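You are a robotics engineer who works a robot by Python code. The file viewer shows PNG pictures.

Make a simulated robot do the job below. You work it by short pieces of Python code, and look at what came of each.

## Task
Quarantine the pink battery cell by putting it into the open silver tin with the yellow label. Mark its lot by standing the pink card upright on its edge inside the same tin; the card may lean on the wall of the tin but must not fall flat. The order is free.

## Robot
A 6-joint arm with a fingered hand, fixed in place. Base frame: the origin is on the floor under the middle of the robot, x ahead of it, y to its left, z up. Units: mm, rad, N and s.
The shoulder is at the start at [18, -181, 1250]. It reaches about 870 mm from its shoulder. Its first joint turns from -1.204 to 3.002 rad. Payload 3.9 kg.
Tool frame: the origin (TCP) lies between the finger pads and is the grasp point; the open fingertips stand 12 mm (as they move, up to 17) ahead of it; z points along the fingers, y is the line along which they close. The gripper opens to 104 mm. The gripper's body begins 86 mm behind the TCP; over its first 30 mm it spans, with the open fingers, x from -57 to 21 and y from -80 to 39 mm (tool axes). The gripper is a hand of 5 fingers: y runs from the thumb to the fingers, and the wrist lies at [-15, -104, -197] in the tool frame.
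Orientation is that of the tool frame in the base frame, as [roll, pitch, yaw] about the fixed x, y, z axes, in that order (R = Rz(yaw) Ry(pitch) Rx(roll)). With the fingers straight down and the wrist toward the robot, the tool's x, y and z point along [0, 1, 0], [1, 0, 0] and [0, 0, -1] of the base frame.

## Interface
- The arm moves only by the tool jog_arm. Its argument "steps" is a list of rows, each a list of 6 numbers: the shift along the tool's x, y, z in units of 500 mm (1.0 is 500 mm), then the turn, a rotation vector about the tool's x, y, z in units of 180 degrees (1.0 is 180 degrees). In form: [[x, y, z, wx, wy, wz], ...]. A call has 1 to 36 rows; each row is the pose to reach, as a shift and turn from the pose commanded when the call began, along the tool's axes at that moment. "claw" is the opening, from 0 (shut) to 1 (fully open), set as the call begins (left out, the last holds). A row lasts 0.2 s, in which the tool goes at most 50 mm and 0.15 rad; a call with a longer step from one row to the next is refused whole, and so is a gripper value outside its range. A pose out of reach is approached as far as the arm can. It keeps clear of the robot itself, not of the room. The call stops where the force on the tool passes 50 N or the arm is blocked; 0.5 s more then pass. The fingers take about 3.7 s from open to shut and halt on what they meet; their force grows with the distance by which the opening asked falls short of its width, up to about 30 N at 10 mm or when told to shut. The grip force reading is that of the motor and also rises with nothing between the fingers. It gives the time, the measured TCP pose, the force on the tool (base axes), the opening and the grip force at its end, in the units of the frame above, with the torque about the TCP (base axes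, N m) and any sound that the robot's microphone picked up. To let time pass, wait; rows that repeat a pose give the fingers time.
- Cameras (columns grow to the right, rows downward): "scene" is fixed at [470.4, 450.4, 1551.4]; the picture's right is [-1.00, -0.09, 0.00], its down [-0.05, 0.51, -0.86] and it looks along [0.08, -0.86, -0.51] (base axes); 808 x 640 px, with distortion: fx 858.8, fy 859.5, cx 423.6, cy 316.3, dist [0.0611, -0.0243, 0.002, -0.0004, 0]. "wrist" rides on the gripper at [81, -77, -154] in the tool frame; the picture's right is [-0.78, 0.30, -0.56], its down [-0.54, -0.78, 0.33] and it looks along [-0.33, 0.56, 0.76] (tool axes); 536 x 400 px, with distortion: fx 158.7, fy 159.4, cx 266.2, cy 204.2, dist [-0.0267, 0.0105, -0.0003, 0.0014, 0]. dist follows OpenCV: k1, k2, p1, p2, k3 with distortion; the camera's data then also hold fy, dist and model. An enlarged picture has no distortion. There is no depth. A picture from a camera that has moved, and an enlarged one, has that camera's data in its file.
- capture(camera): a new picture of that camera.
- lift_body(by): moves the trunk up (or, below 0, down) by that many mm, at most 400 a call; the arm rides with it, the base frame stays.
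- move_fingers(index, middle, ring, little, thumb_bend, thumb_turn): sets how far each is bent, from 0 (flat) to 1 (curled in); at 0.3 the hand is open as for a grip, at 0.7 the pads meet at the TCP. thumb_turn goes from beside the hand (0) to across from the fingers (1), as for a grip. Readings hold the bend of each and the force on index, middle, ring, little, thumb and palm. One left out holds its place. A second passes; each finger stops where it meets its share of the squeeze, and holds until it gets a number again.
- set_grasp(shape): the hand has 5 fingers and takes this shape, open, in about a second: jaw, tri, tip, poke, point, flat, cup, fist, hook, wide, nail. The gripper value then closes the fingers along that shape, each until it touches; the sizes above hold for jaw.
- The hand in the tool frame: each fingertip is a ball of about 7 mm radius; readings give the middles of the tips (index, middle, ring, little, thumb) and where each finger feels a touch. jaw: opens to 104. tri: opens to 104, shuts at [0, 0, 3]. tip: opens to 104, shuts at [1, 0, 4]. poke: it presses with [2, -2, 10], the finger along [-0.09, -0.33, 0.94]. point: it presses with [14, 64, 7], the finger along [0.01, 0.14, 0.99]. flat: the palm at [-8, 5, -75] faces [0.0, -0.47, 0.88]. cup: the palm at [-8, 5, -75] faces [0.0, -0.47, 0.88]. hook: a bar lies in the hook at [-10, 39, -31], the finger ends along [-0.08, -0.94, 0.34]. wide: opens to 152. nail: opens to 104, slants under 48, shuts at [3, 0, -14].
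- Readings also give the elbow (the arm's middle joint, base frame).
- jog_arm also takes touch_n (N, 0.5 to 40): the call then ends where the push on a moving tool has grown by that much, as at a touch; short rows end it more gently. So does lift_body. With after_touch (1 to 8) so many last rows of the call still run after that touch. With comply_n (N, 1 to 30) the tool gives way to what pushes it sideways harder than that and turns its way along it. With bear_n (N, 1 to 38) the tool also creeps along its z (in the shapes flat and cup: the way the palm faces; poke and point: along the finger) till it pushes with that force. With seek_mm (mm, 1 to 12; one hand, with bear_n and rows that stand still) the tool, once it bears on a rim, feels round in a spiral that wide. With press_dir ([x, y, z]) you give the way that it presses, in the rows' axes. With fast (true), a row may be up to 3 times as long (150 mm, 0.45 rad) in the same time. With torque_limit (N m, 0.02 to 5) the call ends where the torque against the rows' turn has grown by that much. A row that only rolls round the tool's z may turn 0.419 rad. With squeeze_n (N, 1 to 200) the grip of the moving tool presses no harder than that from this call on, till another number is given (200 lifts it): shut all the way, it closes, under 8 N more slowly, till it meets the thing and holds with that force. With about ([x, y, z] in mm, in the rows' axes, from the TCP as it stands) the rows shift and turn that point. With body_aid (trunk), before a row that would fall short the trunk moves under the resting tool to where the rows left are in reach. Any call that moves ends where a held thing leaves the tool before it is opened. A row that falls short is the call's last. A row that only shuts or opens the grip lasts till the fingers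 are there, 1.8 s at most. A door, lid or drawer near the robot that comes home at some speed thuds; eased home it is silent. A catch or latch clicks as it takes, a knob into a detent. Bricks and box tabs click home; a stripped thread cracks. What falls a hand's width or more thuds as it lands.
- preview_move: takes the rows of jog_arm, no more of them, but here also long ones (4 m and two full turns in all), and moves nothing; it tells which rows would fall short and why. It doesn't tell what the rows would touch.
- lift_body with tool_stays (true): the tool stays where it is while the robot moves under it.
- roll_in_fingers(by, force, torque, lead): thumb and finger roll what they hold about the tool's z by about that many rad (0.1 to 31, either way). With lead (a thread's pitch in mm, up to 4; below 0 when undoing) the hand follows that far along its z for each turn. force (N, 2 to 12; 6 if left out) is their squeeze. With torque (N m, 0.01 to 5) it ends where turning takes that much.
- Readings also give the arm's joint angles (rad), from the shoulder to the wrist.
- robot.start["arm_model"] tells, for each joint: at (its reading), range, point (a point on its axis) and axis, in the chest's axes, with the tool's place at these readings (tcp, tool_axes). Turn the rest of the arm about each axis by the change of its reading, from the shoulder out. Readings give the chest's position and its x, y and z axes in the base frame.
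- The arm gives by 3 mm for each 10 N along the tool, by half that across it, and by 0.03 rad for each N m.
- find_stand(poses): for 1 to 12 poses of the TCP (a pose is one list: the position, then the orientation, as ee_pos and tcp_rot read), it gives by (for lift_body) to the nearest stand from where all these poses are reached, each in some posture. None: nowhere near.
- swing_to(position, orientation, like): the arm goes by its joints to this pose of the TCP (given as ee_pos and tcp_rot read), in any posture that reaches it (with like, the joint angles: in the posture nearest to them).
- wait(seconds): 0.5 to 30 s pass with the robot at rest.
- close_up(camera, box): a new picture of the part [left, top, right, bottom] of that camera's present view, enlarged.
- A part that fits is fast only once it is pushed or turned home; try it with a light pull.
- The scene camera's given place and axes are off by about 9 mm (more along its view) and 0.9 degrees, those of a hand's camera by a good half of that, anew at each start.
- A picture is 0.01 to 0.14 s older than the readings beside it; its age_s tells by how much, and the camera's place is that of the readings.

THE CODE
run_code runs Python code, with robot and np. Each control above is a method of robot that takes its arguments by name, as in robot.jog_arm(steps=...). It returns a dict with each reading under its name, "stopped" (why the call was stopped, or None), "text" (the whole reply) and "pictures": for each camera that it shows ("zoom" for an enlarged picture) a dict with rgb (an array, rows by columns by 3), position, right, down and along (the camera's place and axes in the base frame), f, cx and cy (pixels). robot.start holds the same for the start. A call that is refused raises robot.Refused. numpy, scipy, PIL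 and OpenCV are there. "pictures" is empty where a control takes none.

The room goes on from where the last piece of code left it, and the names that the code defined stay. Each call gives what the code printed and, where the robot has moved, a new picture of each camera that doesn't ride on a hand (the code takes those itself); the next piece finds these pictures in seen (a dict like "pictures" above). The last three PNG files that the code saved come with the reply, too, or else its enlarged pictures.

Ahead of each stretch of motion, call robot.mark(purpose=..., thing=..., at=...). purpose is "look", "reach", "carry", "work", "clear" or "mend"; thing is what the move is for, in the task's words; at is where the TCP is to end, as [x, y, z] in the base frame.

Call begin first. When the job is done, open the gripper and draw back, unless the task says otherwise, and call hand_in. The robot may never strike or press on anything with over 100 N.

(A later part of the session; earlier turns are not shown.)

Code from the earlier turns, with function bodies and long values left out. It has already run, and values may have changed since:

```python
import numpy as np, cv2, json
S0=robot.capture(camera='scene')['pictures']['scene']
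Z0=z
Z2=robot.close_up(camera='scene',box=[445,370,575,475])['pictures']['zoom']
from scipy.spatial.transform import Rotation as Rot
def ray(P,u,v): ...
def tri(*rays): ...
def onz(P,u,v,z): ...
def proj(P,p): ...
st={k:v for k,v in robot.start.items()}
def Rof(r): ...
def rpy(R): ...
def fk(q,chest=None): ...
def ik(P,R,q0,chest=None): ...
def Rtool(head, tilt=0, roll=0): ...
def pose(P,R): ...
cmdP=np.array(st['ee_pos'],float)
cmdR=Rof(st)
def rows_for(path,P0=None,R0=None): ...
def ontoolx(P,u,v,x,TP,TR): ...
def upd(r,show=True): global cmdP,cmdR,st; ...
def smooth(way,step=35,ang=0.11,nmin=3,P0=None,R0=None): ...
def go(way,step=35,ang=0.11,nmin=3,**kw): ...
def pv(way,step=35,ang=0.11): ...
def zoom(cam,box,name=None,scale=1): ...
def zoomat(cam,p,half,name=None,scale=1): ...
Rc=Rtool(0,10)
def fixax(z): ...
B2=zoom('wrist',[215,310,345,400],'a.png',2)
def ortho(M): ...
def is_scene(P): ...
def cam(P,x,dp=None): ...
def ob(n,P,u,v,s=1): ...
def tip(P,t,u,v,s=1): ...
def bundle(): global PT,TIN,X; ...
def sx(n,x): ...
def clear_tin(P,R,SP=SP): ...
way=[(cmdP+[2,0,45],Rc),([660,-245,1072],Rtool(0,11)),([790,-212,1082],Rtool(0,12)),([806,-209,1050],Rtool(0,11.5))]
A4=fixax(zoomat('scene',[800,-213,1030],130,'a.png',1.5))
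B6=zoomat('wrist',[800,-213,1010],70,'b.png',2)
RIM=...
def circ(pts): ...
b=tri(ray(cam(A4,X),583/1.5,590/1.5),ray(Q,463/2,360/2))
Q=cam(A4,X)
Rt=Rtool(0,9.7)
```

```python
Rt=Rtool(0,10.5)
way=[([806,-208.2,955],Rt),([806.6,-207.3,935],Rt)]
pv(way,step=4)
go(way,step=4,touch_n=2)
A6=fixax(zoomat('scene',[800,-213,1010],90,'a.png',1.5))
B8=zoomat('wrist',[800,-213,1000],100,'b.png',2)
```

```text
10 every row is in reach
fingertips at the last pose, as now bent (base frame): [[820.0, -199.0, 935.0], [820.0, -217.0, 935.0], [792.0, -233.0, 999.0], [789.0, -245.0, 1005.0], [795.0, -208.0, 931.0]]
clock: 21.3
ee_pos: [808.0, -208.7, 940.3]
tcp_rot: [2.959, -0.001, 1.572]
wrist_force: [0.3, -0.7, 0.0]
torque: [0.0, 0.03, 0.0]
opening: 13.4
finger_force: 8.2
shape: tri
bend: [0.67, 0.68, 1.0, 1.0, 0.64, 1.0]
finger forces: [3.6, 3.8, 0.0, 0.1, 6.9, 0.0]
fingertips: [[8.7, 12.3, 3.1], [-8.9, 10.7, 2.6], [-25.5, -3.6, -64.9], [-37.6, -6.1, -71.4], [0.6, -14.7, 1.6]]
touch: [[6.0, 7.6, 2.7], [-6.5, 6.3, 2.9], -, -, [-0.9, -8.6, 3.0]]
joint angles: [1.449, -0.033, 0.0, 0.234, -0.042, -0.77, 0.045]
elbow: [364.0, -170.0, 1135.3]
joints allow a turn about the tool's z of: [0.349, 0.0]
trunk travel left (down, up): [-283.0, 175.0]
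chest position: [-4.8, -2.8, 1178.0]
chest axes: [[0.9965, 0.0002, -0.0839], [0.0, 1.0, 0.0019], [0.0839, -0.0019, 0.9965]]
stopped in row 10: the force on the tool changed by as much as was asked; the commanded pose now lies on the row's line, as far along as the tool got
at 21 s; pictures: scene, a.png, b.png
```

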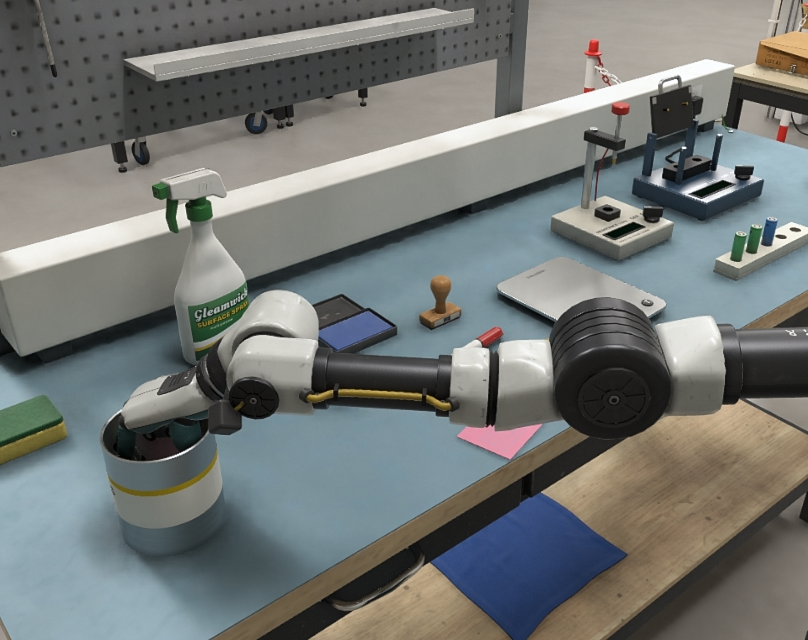

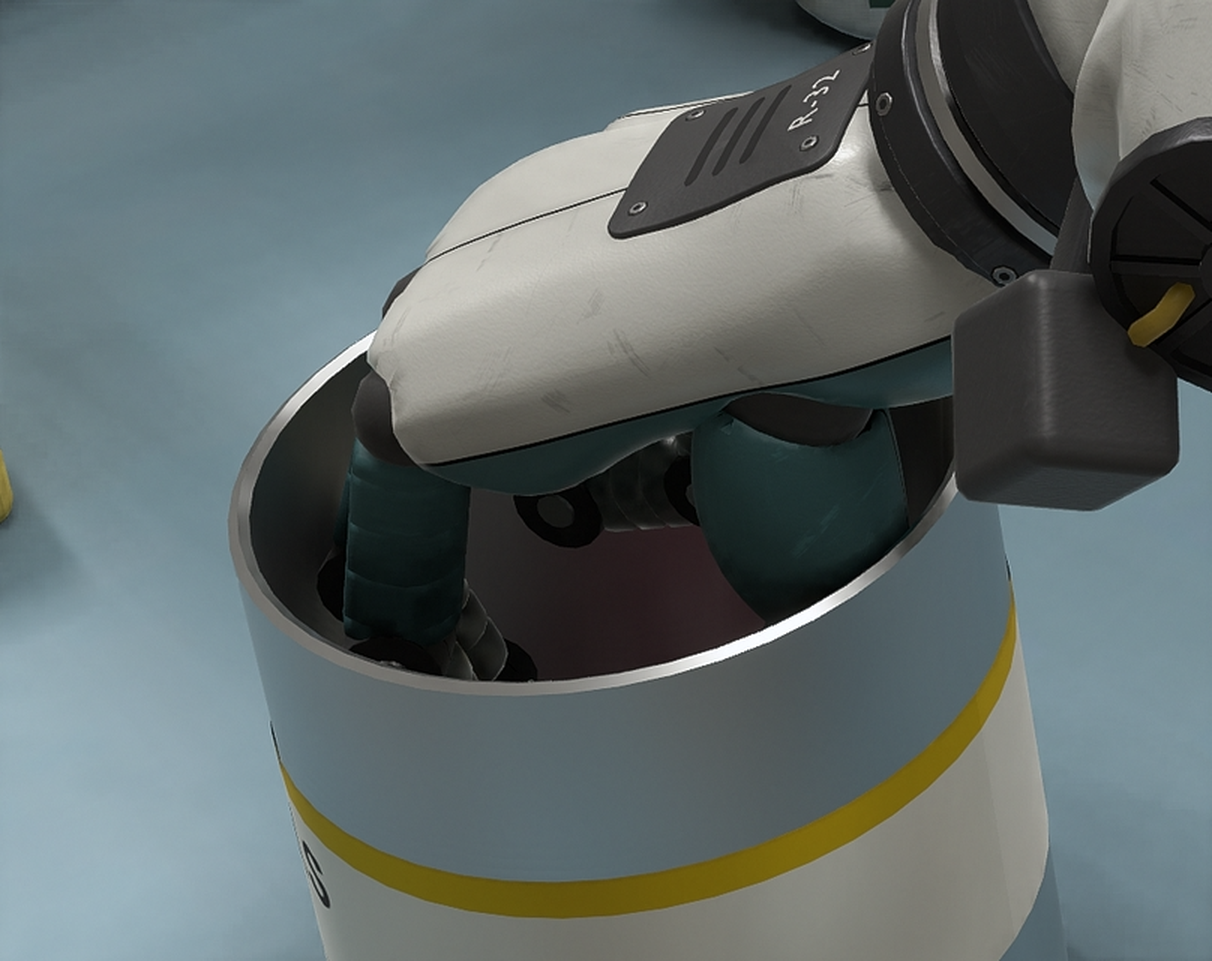

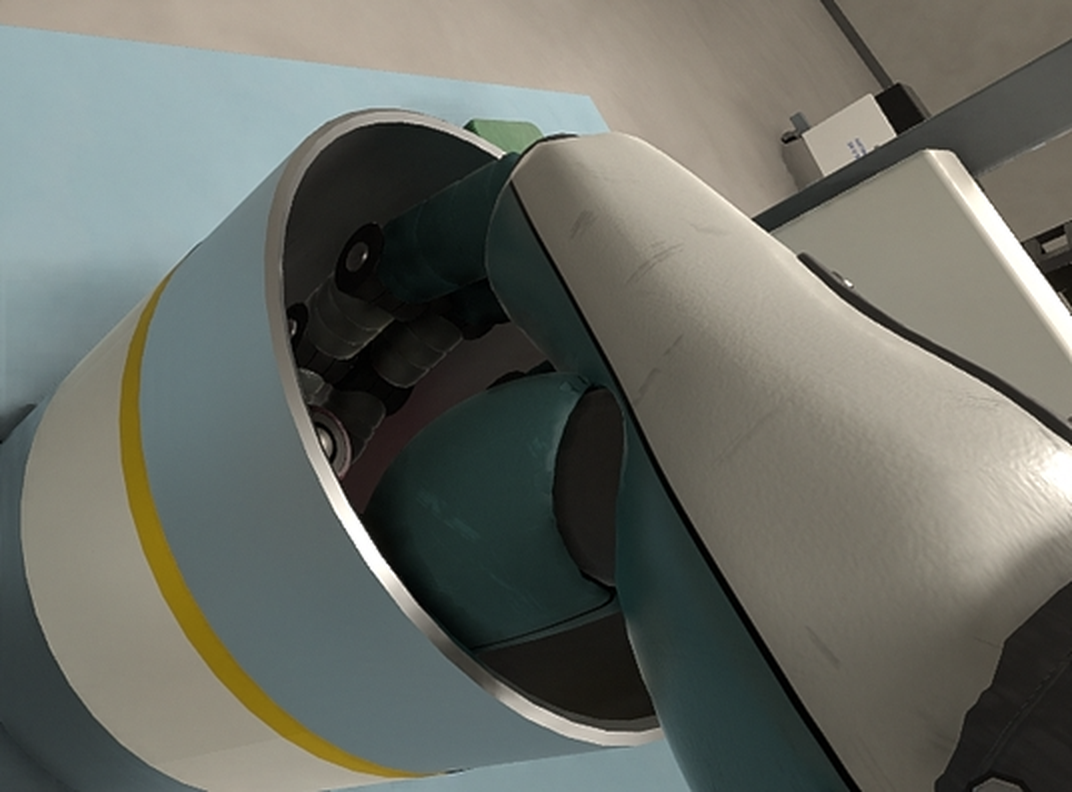

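```python
robot.mark(purpose='clear',thing='pink battery cell',at=[800,-209,1040])
upd(robot.jog_arm(steps=[[0]*6],claw=0.195))
A7=fixax(zoomat('scene',[800,-213,1010],90,'a.png',1.5))
B9=zoomat('wrist',[804,-209,960],50,'b.png',2)
```

```text
clock: 22.4
ee_pos: [808.2, -208.6, 940.0]
tcp_rot: [2.959, -0.001, 1.572]
wrist_force: [-1.0, -0.2, -1.5]
mean force: [-0.27, 0.12, 0.17]
torque: [0.02, -0.02, -0.02]
opening: 18.1
finger_force: 0.1
shape: tri
bend: [0.64, 0.66, 1.0, 1.0, 0.63, 1.0]
finger forces: [0.1, 0.8, 0.0, 0.0, 0.1, 0.0]
fingertips: [[8.6, 14.9, 3.0], [-8.8, 13.7, 2.9], [-25.5, -3.6, -64.9], [-37.6, -6.1, -71.4], [1.7, -16.2, 2.9]]
touch: [-, [-9.4, 50.9, -30.0], -, -, -]
joint angles: [1.447, -0.035, 0.0, 0.234, -0.044, -0.77, 0.047]
elbow: [364.0, -170.0, 1135.3]
joints allow a turn about the tool's z of: [0.349, 0.0]
trunk travel left (down, up): [-283.0, 175.0]
chest position: [-4.8, -2.9, 1178.0]
chest axes: [[0.9965, 0.0001, -0.0839], [0.0, 1.0, 0.0019], [0.0839, -0.0019, 0.9965]]
at 22 s; pictures: scene, a.png, b.png
```

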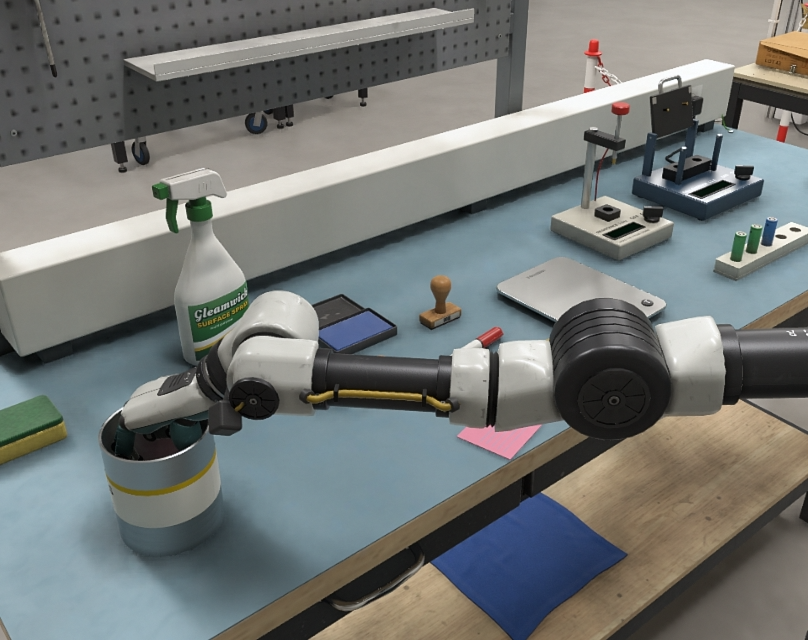

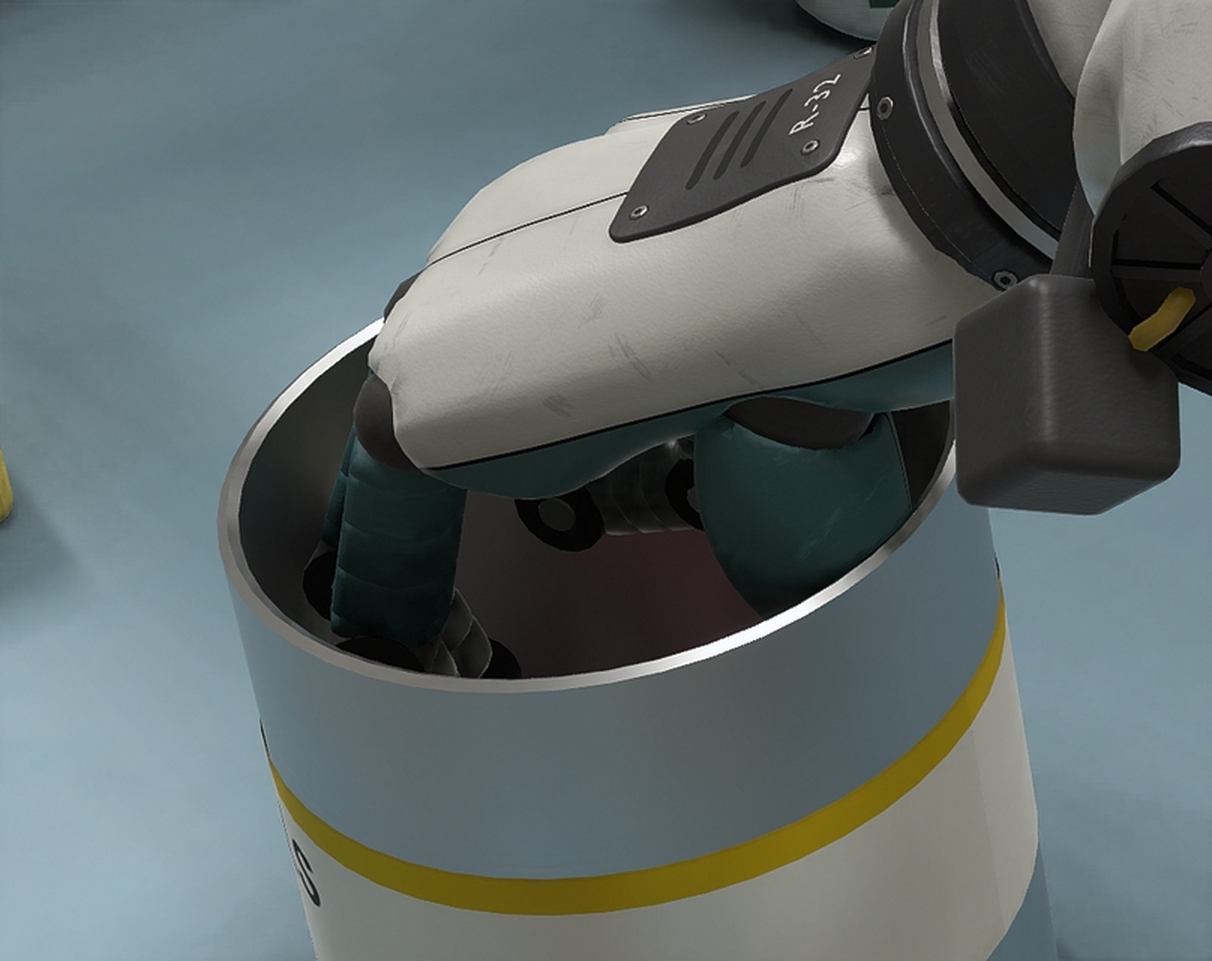

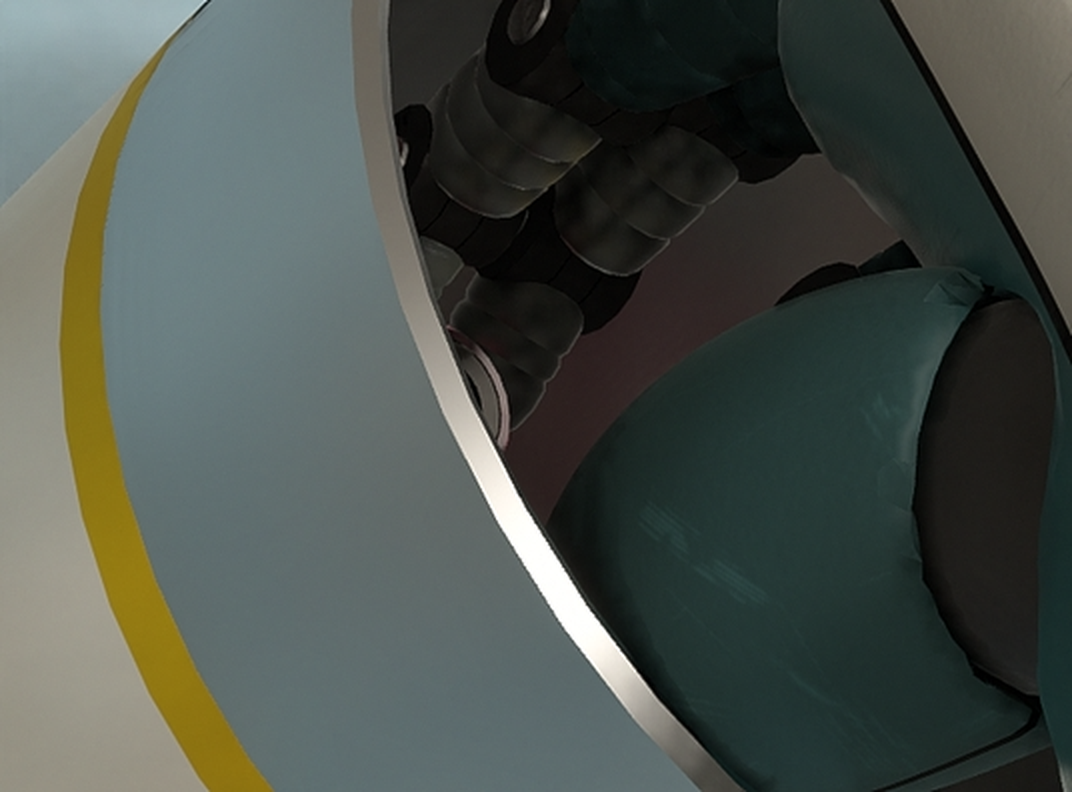

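```python
p=cmdP.copy()
robot.mark(purpose='clear',thing='pink battery cell',at=[805,-209,1045])
path=[(p+[dx,0,dz],Rtool(0,tl)) for dx,dz,tl in [(-.3,2,10.5),(-.6,5,10.5),(-.9,9,10.5),(-1.1,14,10.5),(-1.3,21,10.5),(-1.5,30,10.5),(-1.7,42,10.6),(-2,58,11),(-2,78,11.5),(-2.5,95,12),(-3,105,12)]]
upd(robot.jog_arm(steps=rows_for(path)))
A8=fixax(zoomat('scene',[800,-213,990],110,'a.png',1))
B10=zoomat('wrist',[801,-213,980],65,'b.png',2)
```

```text
clock: 25.8
ee_pos: [804.7, -206.2, 1043.9]
tcp_rot: [2.933, -0.001, 1.571]
wrist_force: [0.9, -0.8, -0.6]
torque: [0.0, 0.0, -0.05]
opening: 22.6
finger_force: 0.1
shape: tri
bend: [0.63, 0.63, 0.95, 0.96, 0.61, 1.0]
finger forces: [0.0, 0.1, 0.0, 0.0, 0.0, 0.1]
fingertips: [[8.2, 16.5, 3.5], [-9.3, 17.1, 4.3], [-24.4, -6.9, -55.1], [-36.4, -7.6, -62.6], [-0.1, -18.6, 3.1]]
joint angles: [1.461, -0.038, 0.0, 0.539, -0.037, -1.061, 0.037]
elbow: [363.5, -169.7, 1140.5]
joints allow a turn about the tool's z of: [0.524, -0.175]
trunk travel left (down, up): [-283.0, 175.0]
chest position: [-4.7, -2.8, 1178.0]
chest axes: [[0.9965, 0.0002, -0.0839], [0.0, 1.0, 0.0019], [0.0839, -0.0019, 0.9965]]
at 26 s; pictures: scene, a.png, b.png
```

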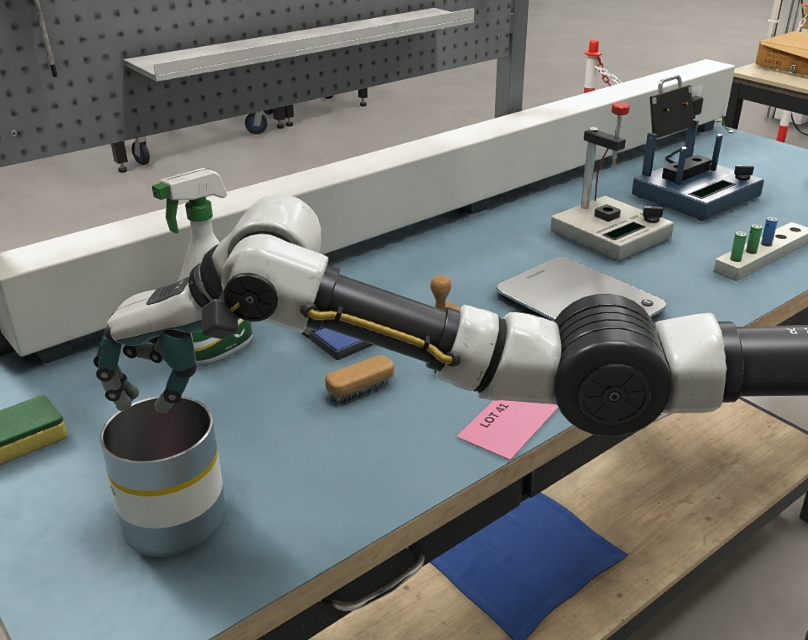

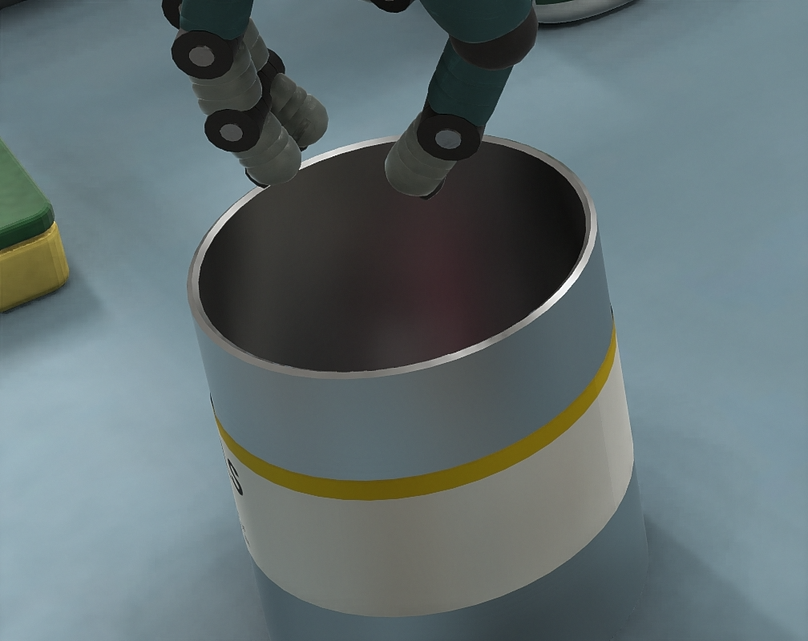

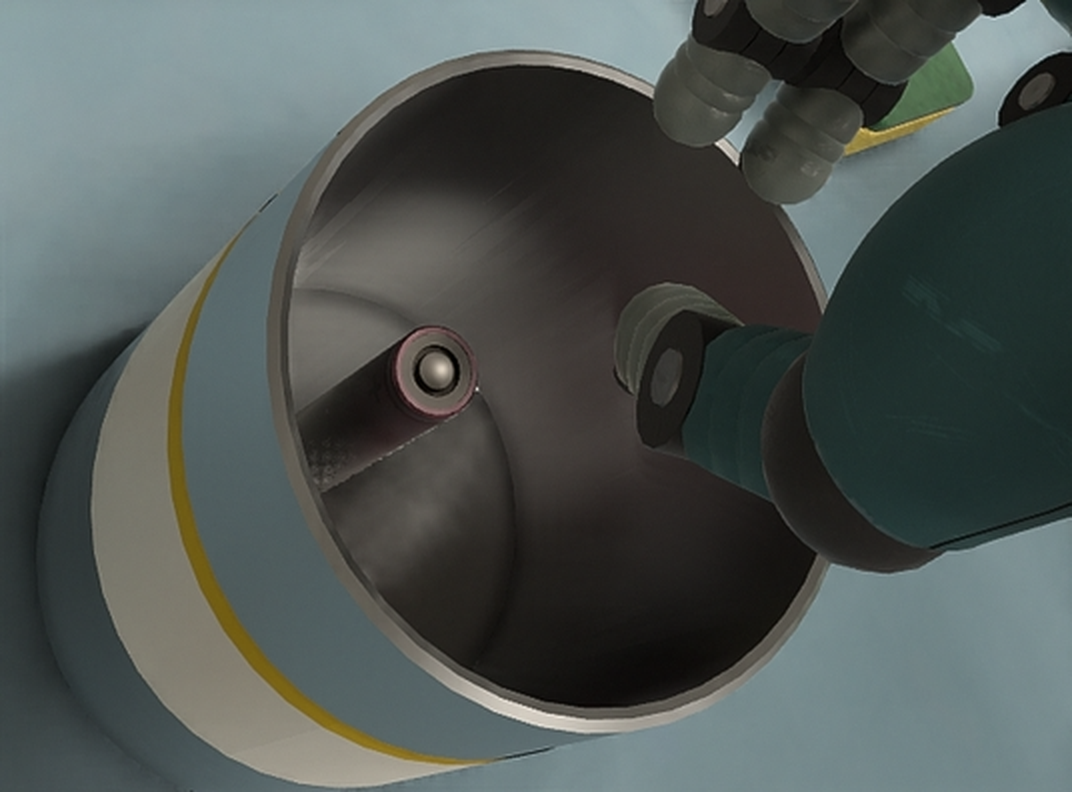

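```python
Q=cam(B10,X)
print('cell',onz(Q,437/2,370/2,947.5))
print('inner',circ(np.array([onz(Q,p[0]/2,p[1]/2,TIN[2]) for p in [(520,66),(410,100),(330,180),(288,345),(320,495),(400,615),(490,681),(590,706),(700,680),(780,605),(620,84)]])))
Q=cam(A8,X)
print('outer scene',circ(np.array([onz(Q,*p,TIN[2]) for p in [(188,287),(597,218),(345,379),(370,141),(540,155),(225,213),(250,360),(550,306)]])))
ZT=879.8
E=np.array([onz(cam(Z0,X),*p,ZT) for p in [(26,640),(807,186)]]+[onz(cam(B2,X),p[0]/2,p[1]/2,ZT) for p in [(0,78),(220,790)]]+[PT['corner']]+[onz(cam(Z2,X),*p,ZT) for p in [(267,640),(807,322)]])
e0=E[:,:2].mean(0);ed=np.linalg.svd(E[:,:2]-e0)[2][0];ed*=np.sign(ed[0]);ein=np.array([ed[1],-ed[0]])
print(E,e0,ed,ein,(E[:,:2]-e0)@ein,np.degrees(np.arctan2(ein[1],ein[0])))
C=np.array([PT['c%d'%i] for i in range(4)]);cc=C.mean(0);ca=(C[1]+C[2]-C[0]-C[3]);ch0=np.degrees(np.arctan2(ca[1],ca[0]))
print(cc,ch0,(C[:,:2]-e0)@ein,(C[:,:2]-e0)@ed)
S0c=cam(S0,X)
for n,p in dict(marker1=(440,374),marker2=(497,340),scale1=(603,347),scale2=(499,295),brush=(392,385)).items():
    q=onz(S0c,*p,ZT);print(n,q,(q[:2]-e0)@ed,(q[:2]-e0)@ein)
# things below the edge
def onedge(P,u,v,off=0):
    o,d=ray(P,u,v);t=(off-(o[:2]-e0)@ein)/(d[:2]@ein);q=o+t*d;return q,(q[:2]-e0)@ed
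for n,p in dict(h1a=(330,603),h1b=(422,560),h2a=(628,418),h2b=(692,395),woodbottom=(525,478)).items(): print(n,onedge(S0c,*p))
```

```text
cell [ 813.66 -206.19  947.5 ]
inner (array([ 801.59, -211.35]), np.float64(51.26137175544866))
outer scene (array([ 800.73, -212.96]), np.float64(54.166805957199784))
[[ 585.6  -192.55  879.8 ]
 [ 322.47 -453.84  879.8 ]
 [ 493.99 -283.49  879.8 ]
 [ 416.81 -360.05  879.8 ]
 [ 814.58   34.8   879.83]
 [ 462.67 -314.73  879.8 ]
 [ 354.56 -423.4   879.8 ]] [ 492.96 -284.75] [0.71 0.71] [ 0.71 -0.71] [-0.07 -0.28 -0.17 -0.28  0.13 -0.09  0.76] -45.16879252263186
[ 439.18 -416.95  881.04] -118.99715472131486 [ 74.49 109.97  37.05   1.88] [ -59.75 -181.91 -202.56  -81.14]
marker1 [ 534.03 -513.69  879.8 ] -132.2746644123314 191.3231060527093
marker2 [ 457.97 -608.15  879.8 ] -252.8134138266169 204.6849992631798
scale1 [ 305.89 -604.43  879.8 ] -358.0394302516829 94.82485704868857
scale2 [ 457.67 -741.84  879.8 ] -347.2839456454076 299.2820486691244
brush [ 596.39 -481.71  879.8 ] -65.50539599756016 212.601263156293
h1a (array([ 621.32, -157.14,  829.86]), np.float64(181.00135959187745))
h1b (array([ 532.85, -245.09,  808.15]), np.float64(56.252977891364154))
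h2a (array([ 276.53, -499.91,  834.63]), np.float64(-305.1764904909923))
h2b (array([ 169.27, -606.53,  803.4 ]), np.float64(-456.4138571801478))
woodbottom (array([ 416.6 , -360.66,  838.46]), np.float64(-107.67141721681769))
at 26 s; pictures: none, as the robot has not moved
```

```python
CELL=np.array([813.7,-206.2]);TIN[:2]=[801.2,-212.1]
def st2w(s,t,z=0): return np.r_[e0+s*ed+t*ein,z]
def u(h): return np.array([np.cos(np.radians(h)),np.sin(np.radians(h)),0])
q0=[0.4,0.3,0,2,0,-1.7,0.8]
P0=cc+u(ch0)*15+[0,0,11]
for h in (-100,-90,-80,-70,-60):
    for roll in (0,10,20):
        R=Rtool(h,0,roll);q,e=ik(P0,R,q0);q2,e2=ik(P0+[0,0,30],R,q0)
        print('drag',h,roll,R[:,2],q,round(e),round(e2),fk(q)[2][3],round((fk(q)[2][3][:2]-e0)@ein))
for h in (-45,-55,-65,-75,-85):
  for s in (-130,-80):
    P=st2w(s,-20,881);R=Rtool(h,88);q,e=ik(P,R,[-.1,.1,0,1.5,-2.3,-1.3,2.2]);pts=fk(q)[2]
    q2,e2=ik(P-u(h)*45,R,q)
    print('pinch',h,s,q,round(e),q2,round(e2),pts[3],pts[5])
```

```text
drag -100 0 [ 0.  0. -1.] [ 0.46  0.27  0.    1.75 -0.55 -2.03  1.33] 31 43 [ 177.47 -271.92  890.05] -232
drag -100 10 [ 0.17 -0.03 -0.98] [ 0.38  0.33  0.    1.9  -0.44 -2.03  1.48] 14 26 [ 153.66 -288.68  884.74] -236
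drag -100 20 [ 0.34 -0.06 -0.94] [ 0.3   0.37  0.    2.02 -0.35 -1.99  1.64] 0 7 [ 127.61 -303.82  881.  ] -244
drag -90 0 [ 0.  0. -1.] [ 0.43  0.32  0.    1.84 -0.44 -2.03  1.23] 18 31 [ 166.96 -287.31  890.13] -228
drag -90 10 [ 0.17  0.   -0.98] [ 0.34  0.4   0.    1.98 -0.28 -2.03  1.41] 2 16 [ 140.27 -312.89  889.32] -229
drag -90 20 [ 0.34  0.   -0.94] [ 0.22  0.48  0.    2.1  -0.19 -1.92  1.6 ] 0 0 [ 101.75 -334.21  887.93] -241
drag -80 0 [ 0.  0. -1.] [ 0.39  0.39  0.    1.92 -0.3  -2.03  1.14] 7 20 [ 154.84 -307.4   892.74] -222
drag -80 10 [ 0.17  0.03 -0.98] [ 0.28  0.49  0.    2.06 -0.13 -1.97  1.36] 0 5 [ 119.25 -339.18  895.4 ] -225
drag -80 20 [ 0.34  0.06 -0.94] [ 0.12  0.63  0.    2.17  0.01 -1.82  1.62] 0 0 [  71.58 -377.16  908.81] -232
drag -70 0 [ 0.  0. -1.] [ 0.35  0.46  0.    1.99 -0.16 -2.    1.07] 0 10 [ 139.38 -329.08  896.89] -218
drag -70 10 [ 0.16  0.06 -0.98] [ 0.19  0.62  0.    2.13  0.05 -1.88  1.35] 0 0 [  92.86 -374.35  910.72] -219
drag -70 20 [ 0.32  0.12 -0.94] [-0.03  0.87  0.    2.23  0.23 -1.63  1.72] 0 0 [  38.35 -436.26  960.61] -213
drag -60 0 [ 0.  0. -1.] [ 0.28  0.55  0.    2.06 -0.01 -1.92  1.03] 0 0 [ 116.95 -355.82  904.62] -215
drag -60 10 [ 0.15  0.09 -0.98] [ 0.08  0.8   0.    2.18  0.26 -1.73  1.38] 0 0 [  63.11 -420.49  945.23] -207
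drag -60 20 [ 0.3   0.17 -0.94] [-0.26  1.26  0.    2.25  0.4  -1.32  1.93] 5 12 [  26.47 -497.92 1069.8 ] -178
pinch -45 -130 [-0.29  0.28  0.    1.63 -2.18 -1.2   2.32] 0 [-0.38  0.2   0.    1.71 -2.26 -1.22  2.32] 0 [ -56.03 -275.63  869.21] [ 234.18 -230.83  783.52]
pinch -45 -80 [-0.19  0.17  0.    1.58 -2.28 -1.15  2.3 ] 0 [-0.28  0.09  0.    1.66 -2.37 -1.16  2.3 ] 0 [ -25.45 -238.66  853.34] [ 269.64 -195.58  783.52]
pinch -55 -130 [-0.22  0.19  0.    1.58 -2.18 -1.28  2.18] 0 [-0.29  0.09  0.    1.65 -2.27 -1.29  2.18] 0 [ -35.12 -245.59  856.53] [ 259.31 -206.35  783.52]
pinch -55 -80 [-0.11  0.09  0.    1.51 -2.27 -1.25  2.16] 0 [-0.19 -0.01  0.    1.58 -2.37 -1.26  2.16] 0 [  -2.27 -210.97  846.47] [ 294.77 -171.1   783.52]
pinch -65 -130 [-0.13  0.12  0.    1.52 -2.17 -1.39  2.05] 0 [-0.19  0.01  0.    1.57 -2.28 -1.39  2.05] 0 [  -8.53 -221.8   848.3 ] [ 288.31 -186.6   783.52]
pinch -65 -80 [-0.03  0.02  0.    1.43 -2.26 -1.38  2.04] 0 [-0.08 -0.08  0.    1.47 -2.37 -1.39  2.04] 0 [  26.05 -190.24  843.58] [ 323.77 -151.35  783.52]
pinch -75 -130 [-0.04  0.07  0.    1.43 -2.16 -1.51  1.94] 0 [-0.07 -0.04  0.    1.46 -2.27 -1.52  1.93] 0 [  22.38 -205.09  844.33] [ 320.3  -172.19  783.53]
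pinch -75 -80 [ 0.07 -0.02  0.    1.32 -2.25 -1.52  1.93] 0 [ 0.04 -0.12  0.    1.34 -2.34 -1.54  1.93] 0 [  58.4  -176.65  844.48] [ 355.76 -136.94  783.53]
pinch -85 -130 [ 0.06  0.04  0.    1.32 -2.15 -1.65  1.85] 0 [ 0.05 -0.07  0.    1.33 -2.25 -1.67  1.83] 0 [  56.33 -195.18  844.48] [ 354.3  -163.55  783.53]
pinch -85 -80 [ 0.18 -0.04  0.    1.19 -2.22 -1.68  1.85] 0 [ 0.17 -0.13  0.    1.18 -2.31 -1.71  1.83] 0 [  93.74 -169.49  849.34] [ 389.76 -128.3   783.53]
at 26 s; pictures: none, as the robot has not moved
```

```python
def cardpt(c,h,a,b=0): return c+u(h)*(a-63.5)+u(h+90)*b
ZC=881.0
Rd0=Rtool(-83,0,16)
Pd0=cardpt(cc,ch0,84)+[0,0,11.5]
cT=st2w(-118,31,ZC);chT=-65
Pd1=cardpt(cT,chT,84)+[0,0,11.5];Rd1=Rtool(-83+chT-ch0,0,6)
print(Pd0,Pd1)
way=[([700,-245,1045],Rtool(-12,12,3)),([520,-375,965],Rtool(-58,4,13)),(Pd0+[0,0,16],Rd0)]
pv(way)
pv(way+[(Pd0,Rd0),(Pd1,Rd1)],step=50,ang=.14)
q=st['joint angles']
for P,R in smooth(way+[(Pd0,Rd0),(Pd1,Rd1)]):
    q,e=ik(P,R,q);print(P,q,round(e),round((fk(q)[2][3][:2]-e0)@ein))
```

```text
[ 429.25 -434.88  892.54] [ 439.79 -408.51  892.5 ]
17 every row is in reach
fingertips at the last pose, as now bent (base frame): [[442.0, -453.0, 910.0], [425.0, -456.0, 904.0], [391.0, -435.0, 956.0], [378.0, -436.0, 960.0], [429.0, -420.0, 907.0]]
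21 every row is in reach
fingertips at the last pose, as now bent (base frame): [[460.0, -412.0, 892.0], [452.0, -427.0, 889.0], [420.0, -435.0, 946.0], [413.0, -444.0, 952.0], [425.0, -403.0, 891.0]]
[ 792.61 -209.85 1044.22] [ 1.38 -0.04  0.    0.69 -0.05 -1.14  0.06] 0 -175
[ 767.11 -218.06 1044.68] [ 1.26 -0.03  0.    0.94 -0.08 -1.27  0.09] 0 -181
[ 734.51 -229.9  1044.95] [ 1.16 -0.03  0.    1.18 -0.1  -1.4   0.13] 0 -188
[ 704.38 -242.88 1045.  ] [ 1.07 -0.01  0.    1.35 -0.13 -1.49  0.17] 0 -193
[ 676.93 -257.44 1043.2 ] [ 1.01  0.    0.    1.48 -0.17 -1.57  0.25] 0 -197
[ 651.08 -273.85 1037.  ] [ 0.95  0.02  0.    1.59 -0.2  -1.64  0.33] 0 -200
[ 626.51 -291.58 1027.3 ] [ 0.89  0.05  0.    1.68 -0.22 -1.69  0.41] 0 -202
[ 602.9  -310.06 1015.1 ] [ 0.82  0.09  0.    1.75 -0.24 -1.73  0.5 ] 0 -203
[ 579.95 -328.73 1001.37] [ 0.76  0.14  0.    1.82 -0.24 -1.77  0.6 ] 0 -204
[ 557.34 -347.06  987.1 ] [ 0.69  0.19  0.    1.88 -0.23 -1.8   0.71] 0 -204
[ 534.75 -364.47  973.26] [ 0.62  0.25  0.    1.93 -0.22 -1.84  0.82] 0 -205
[ 511.36 -380.88  960.85] [ 0.55  0.31  0.    1.99 -0.19 -1.88  0.95] 0 -206
[ 483.02 -399.76  949.88] [ 0.45  0.41  0.    2.06 -0.14 -1.92  1.1 ] 0 -207
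[ 454.96 -418.17  938.19] [ 0.34  0.52  0.    2.13 -0.06 -1.95  1.29] 0 -207
[ 434.73 -431.33  923.34] [ 0.25  0.6   0.    2.16 -0.01 -1.96  1.47] 0 -211
[ 429.25 -434.88  898.77] [ 0.21  0.57  0.    2.12 -0.05 -1.93  1.54] 0 -225
[ 429.33 -434.67  892.53] [ 0.16  0.61  0.    2.14  0.   -1.87  1.52] 0 -225
[ 429.69 -433.78  892.52] [ 0.12  0.69  0.    2.17  0.09 -1.81  1.49] 0 -220
[ 430.31 -432.21  892.52] [ 0.08  0.76  0.    2.19  0.18 -1.75  1.47] 0 -214
[ 431.21 -429.97  892.51] [ 0.03  0.85  0.    2.2   0.26 -1.67  1.45] 0 -208
[ 432.37 -427.07  892.51] [-0.02  0.94  0.    2.22  0.34 -1.59  1.43] 0 -200
[ 433.79 -423.52  892.5 ] [-0.06  1.03  0.    2.22  0.42 -1.49  1.41] 0 -192
[ 435.46 -419.33  892.5 ] [-0.11  1.12  0.    2.23  0.49 -1.39  1.39] 0 -184
[ 437.39 -414.51  892.5 ] [-0.15  1.21  0.    2.23  0.55 -1.29  1.35] 0 -175
[ 438.99 -410.5   892.5 ] [-0.17  1.26  0.    2.22  0.59 -1.23  1.3 ] 0 -171
[ 439.79 -408.51  892.5 ] [-0.16  1.26  0.    2.22  0.61 -1.22  1.26] 0 -170
at 26 s; pictures: scene
```

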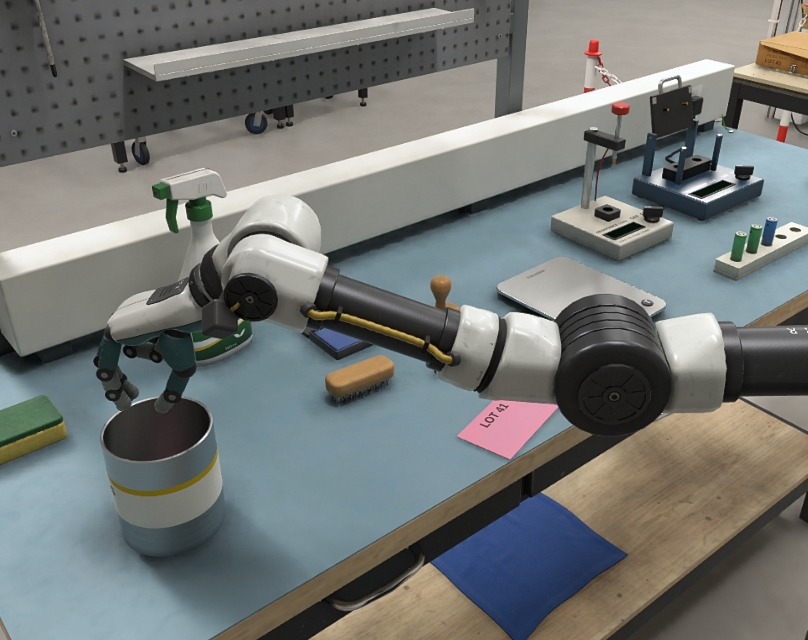

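```python
robot.mark(purpose='reach',thing='pink card',at=Pd0.tolist())
upd(robot.set_grasp(shape='tip'),False);print(st['fingertips'],st['ee_pos'])
go(way,claw=0.69)
A9=fixax(zoomat('scene',[435,-420,900],110,'a.png',1))
B11=zoomat('wrist',[435,-420,890],75,'b.png',2)
```

```text
[[1.1, 58.1, 2.1], [-8.9, -4.2, -44.1], [-24.4, -6.9, -55.1], [-36.4, -7.6, -62.6], [-0.5, -57.5, 2.0]] [806.4, -207.0, 1045.5]
clock: 31.4
ee_pos: [428.7, -437.5, 908.3]
tcp_rot: [3.138, -0.275, 0.124]
wrist_force: [-0.3, 0.5, -0.3]
torque: [0.02, -0.03, 0.02]
opening: 75.3
finger_force: 0.1
shape: tip
bend: [0.42, 0.93, 0.95, 0.96, 0.41, 1.0]
finger forces: [0.1, 0.0, 0.0, 0.0, 0.0, 0.0]
fingertips: [[0.6, 42.2, 4.8], [-8.5, -4.6, -47.5], [-24.4, -6.9, -55.1], [-36.2, -7.8, -61.4], [0.3, -44.1, 3.0]]
joint angles: [0.23, 0.581, 0.0, 2.14, -0.044, -1.963, 1.524]
elbow: [102.8, -361.0, 910.3]
joints allow a turn about the tool's z of: [0.0, -0.349]
trunk travel left (down, up): [-283.0, 175.0]
chest position: [-7.6, -3.5, 1179.3]
chest axes: [[0.9966, 0.0002, -0.0819], [0.0, 1.0, 0.0031], [0.0819, -0.0031, 0.9966]]
at 31 s; pictures: scene, a.png, b.png
```

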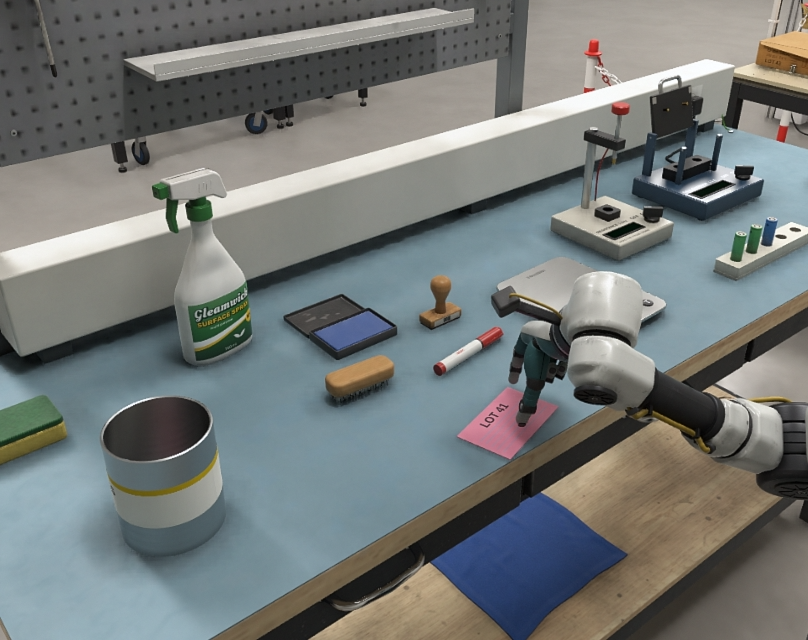

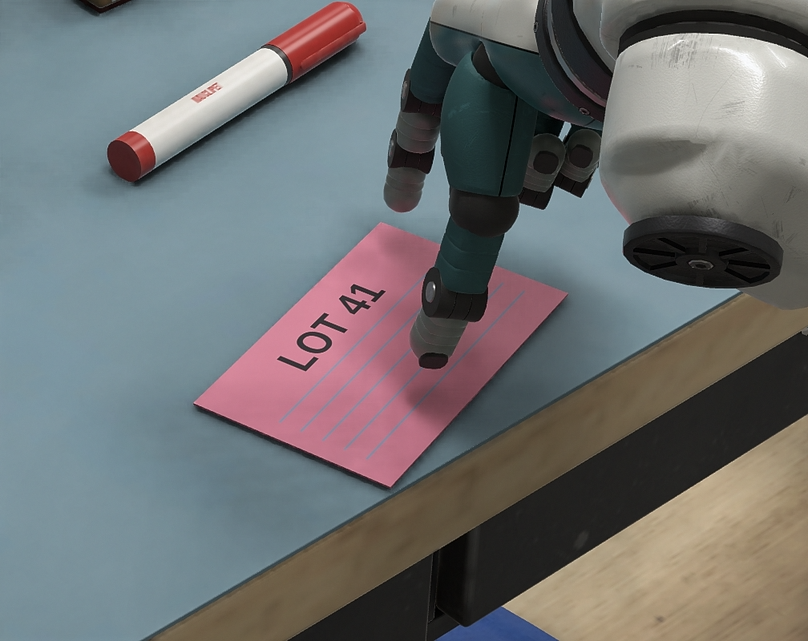

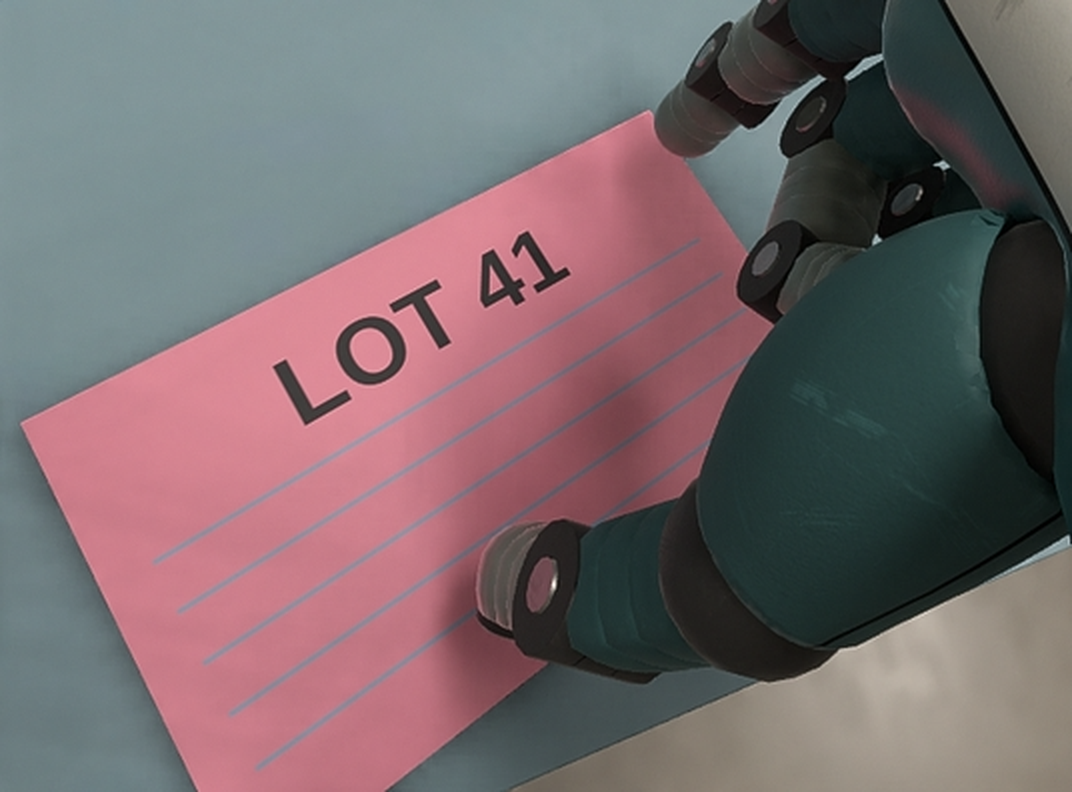

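```python
ob('c0',B11,21,423,2);ob('c1',B11,649,109,2)
tip(A9,st['fingertips'][0],401,194);tip(B11,st['fingertips'][0],688,123,2)
tsave=TIN.copy();bundle();TIN=tsave
C=np.array([PT['c%d'%i] for i in range(4)]);cc=C.mean(0);ca=(C[1]+C[2]-C[0]-C[3]);ch0=np.degrees(np.arctan2(ca[1],ca[0]));print(cc,ch0)
def tipsw(): return [cmdP+cmdR@np.array(t) for t in st['fingertips']]
def incard(p,c,h): return np.array([(p-c)@u(h)+63.5,(p-c)@u(h+90),p[2]-c[2]])
for i in (0,4): print(incard(tipsw()[i],cc,ch0))
```

```text
rms 0.5586434820650309 max 2.524858504597498
[-5.23  5.79  3.99] [-0.4  -0.22 -0.25] [ 3.3  -1.53  1.28] [-0.39 -0.21  0.14]
tin [ 800.61 -212.21 1005.21   55.02]
c0 [ 502.73 -379.25  881.79]
c1 [ 441.12 -490.66  881.81]
c2 [ 375.14 -453.58  881.8 ]
c3 [ 436.43 -342.83  881.84]
cell [ 574.48 -271.22  944.65]
cell2 [ 804.26 -206.75 1059.94]
corner [814.04  35.51 880.59]
mk [ 536.97 -512.52  887.69]
[ 438.86 -416.58  881.81] -118.9530882582447
[119.77  27.58  22.18]
[ 50.41 -23.78  23.53]
at 31 s; pictures: none, as the robot has not moved
```

```python
tgt=cmdP-1.5*u(ch0)-2*u(ch0+90);Rd0=Rtool(-83,0.3,16)
robot.mark(purpose='reach',thing='pink card',at=(tgt+[0,0,-16]).tolist())
path=[(tgt+[0,0,-d],Rd0) for d in (4,8,11,13,14.5,16,17.5,19,20.5)]
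upd(robot.jog_arm(steps=rows_for(path),touch_n=4))
for i in (0,4): print(incard(tipsw()[i],cc,ch0))
A10=fixax(zoomat('scene',[435,-420,900],110,'a.png',1))
B12=zoomat('wrist',[435,-420,890],75,'b.png',2)
```

```text
clock: 33.5
ee_pos: [427.6, -435.0, 894.3]
tcp_rot: [3.14, -0.283, 0.123]
wrist_force: [0.6, -0.7, -0.4]
torque: [0.01, 0.01, 0.02]
opening: 70.8
finger_force: 0.0
shape: tip
bend: [0.42, 0.93, 0.95, 0.96, 0.44, 1.0]
finger forces: [0.0, 0.0, 0.0, 0.0, 0.0, 0.0]
fingertips: [[0.6, 42.2, 4.8], [-8.5, -4.6, -47.5], [-24.4, -6.9, -55.1], [-36.2, -7.8, -61.4], [0.3, -44.1, 3.0]]
joint angles: [0.195, 0.567, 0.0, 2.131, -0.061, -1.922, 1.541]
elbow: [92.2, -360.0, 902.9]
joints allow a turn about the tool's z of: [0.0, -0.349]
trunk travel left (down, up): [-283.0, 174.0]
chest position: [-7.7, -3.5, 1179.3]
chest axes: [[0.9966, 0.0003, -0.0819], [0.0, 1.0, 0.0032], [0.0819, -0.0032, 0.9966]]
stopped in row 8: the force on the tool changed by as much as was asked; the commanded pose now lies on the row's line, as far along as the tool got
[118.1   25.41   8.11]
[ 48.72 -25.92   9.63]
at 34 s; pictures: scene, a.png, b.png
```

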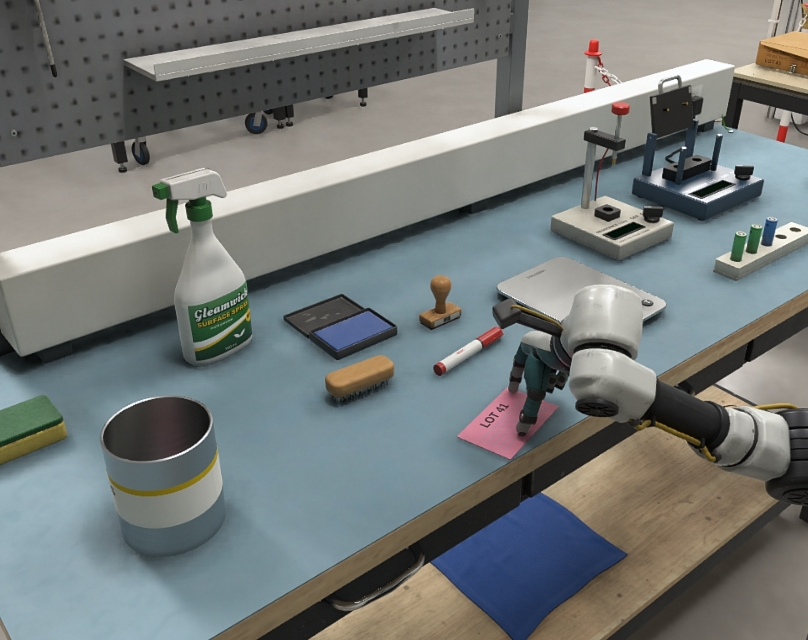

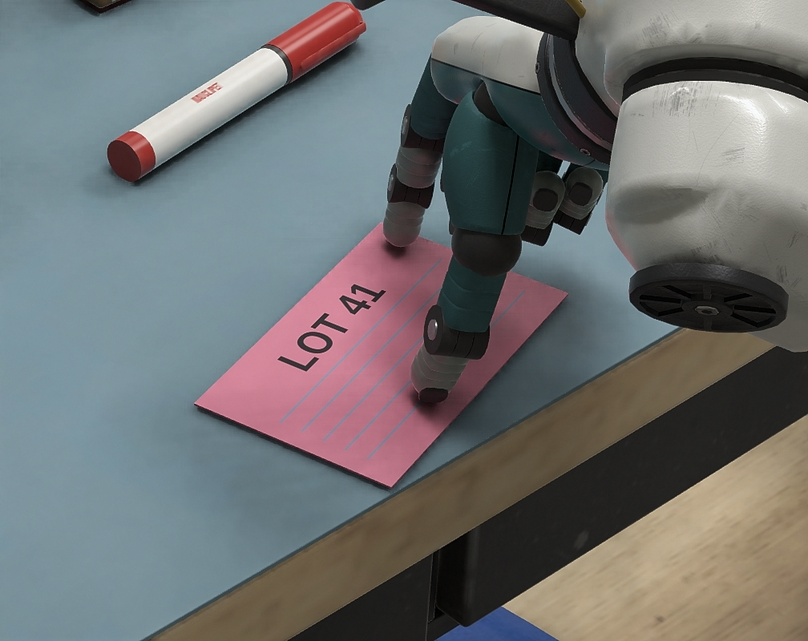

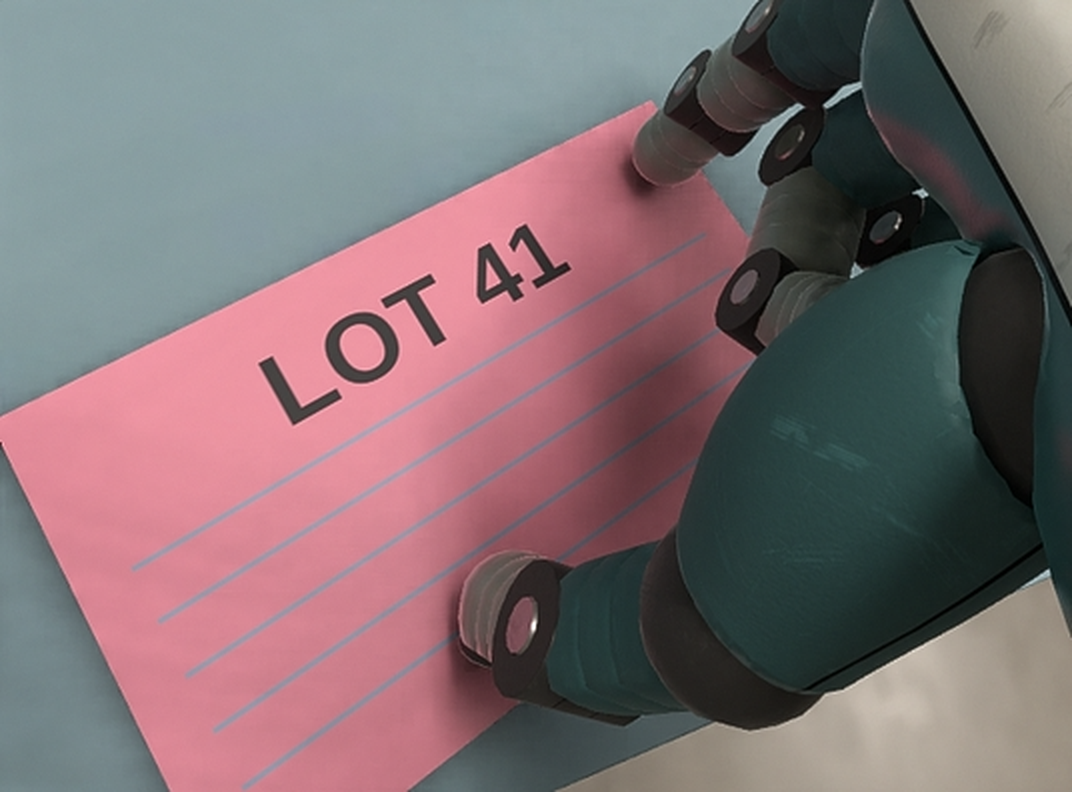

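```python
robot.mark(purpose='work',thing='pink card',at=Pd1.tolist())
Rn=Rot.from_rotvec(np.radians(0.5)*u(-83-90)).as_matrix()@cmdR
print([ (Rn@np.array(st['fingertips'][i]))[2] for i in (0,4)])
dn=(cmdR.T@[0,0,-1.]).tolist()
upd(robot.jog_arm(steps=rows_for([(cmdP+[0,0,-1],Rn)]*3),bear_n=5,press_dir=dn))
for i in (0,4): print(incard(tipsw()[i],cc,ch0))
```

```text
[np.float64(-4.0085020807798895), np.float64(-3.2490304710458533)]
clock: 34.6
ee_pos: [427.9, -435.0, 894.6]
tcp_rot: [3.134, -0.284, 0.127]
wrist_force: [-1.0, -0.7, 5.2]
mean force: [-0.56, -1.61, 7.05]
torque: [0.26, 0.11, 0.08]
opening: 75.0
finger_force: 0.1
shape: tip
bend: [0.42, 0.93, 0.95, 0.96, 0.41, 1.0]
finger forces: [0.1, 0.1, 0.1, 0.0, 6.2, 0.1]
fingertips: [[0.6, 42.2, 4.8], [-8.5, -4.6, -47.5], [-24.4, -6.9, -55.1], [-36.2, -7.8, -61.4], [0.3, -44.1, 3.0]]
touch: [-, -, -, -, [-5.8, -47.4, 10.9]]
joint angles: [0.195, 0.562, 0.0, 2.128, -0.072, -1.915, 1.532]
elbow: [95.0, -356.2, 903.3]
joints allow a turn about the tool's z of: [0.175, -0.349]
trunk travel left (down, up): [-283.0, 174.0]
chest position: [-8.0, -3.2, 1178.0]
chest axes: [[0.9967, 0.0002, -0.0811], [0.0, 1.0, 0.0029], [0.0811, -0.0029, 0.9967]]
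[117.91  25.77   8.66]
[ 48.65 -25.73   9.67]
at 35 s; pictures: scene
```

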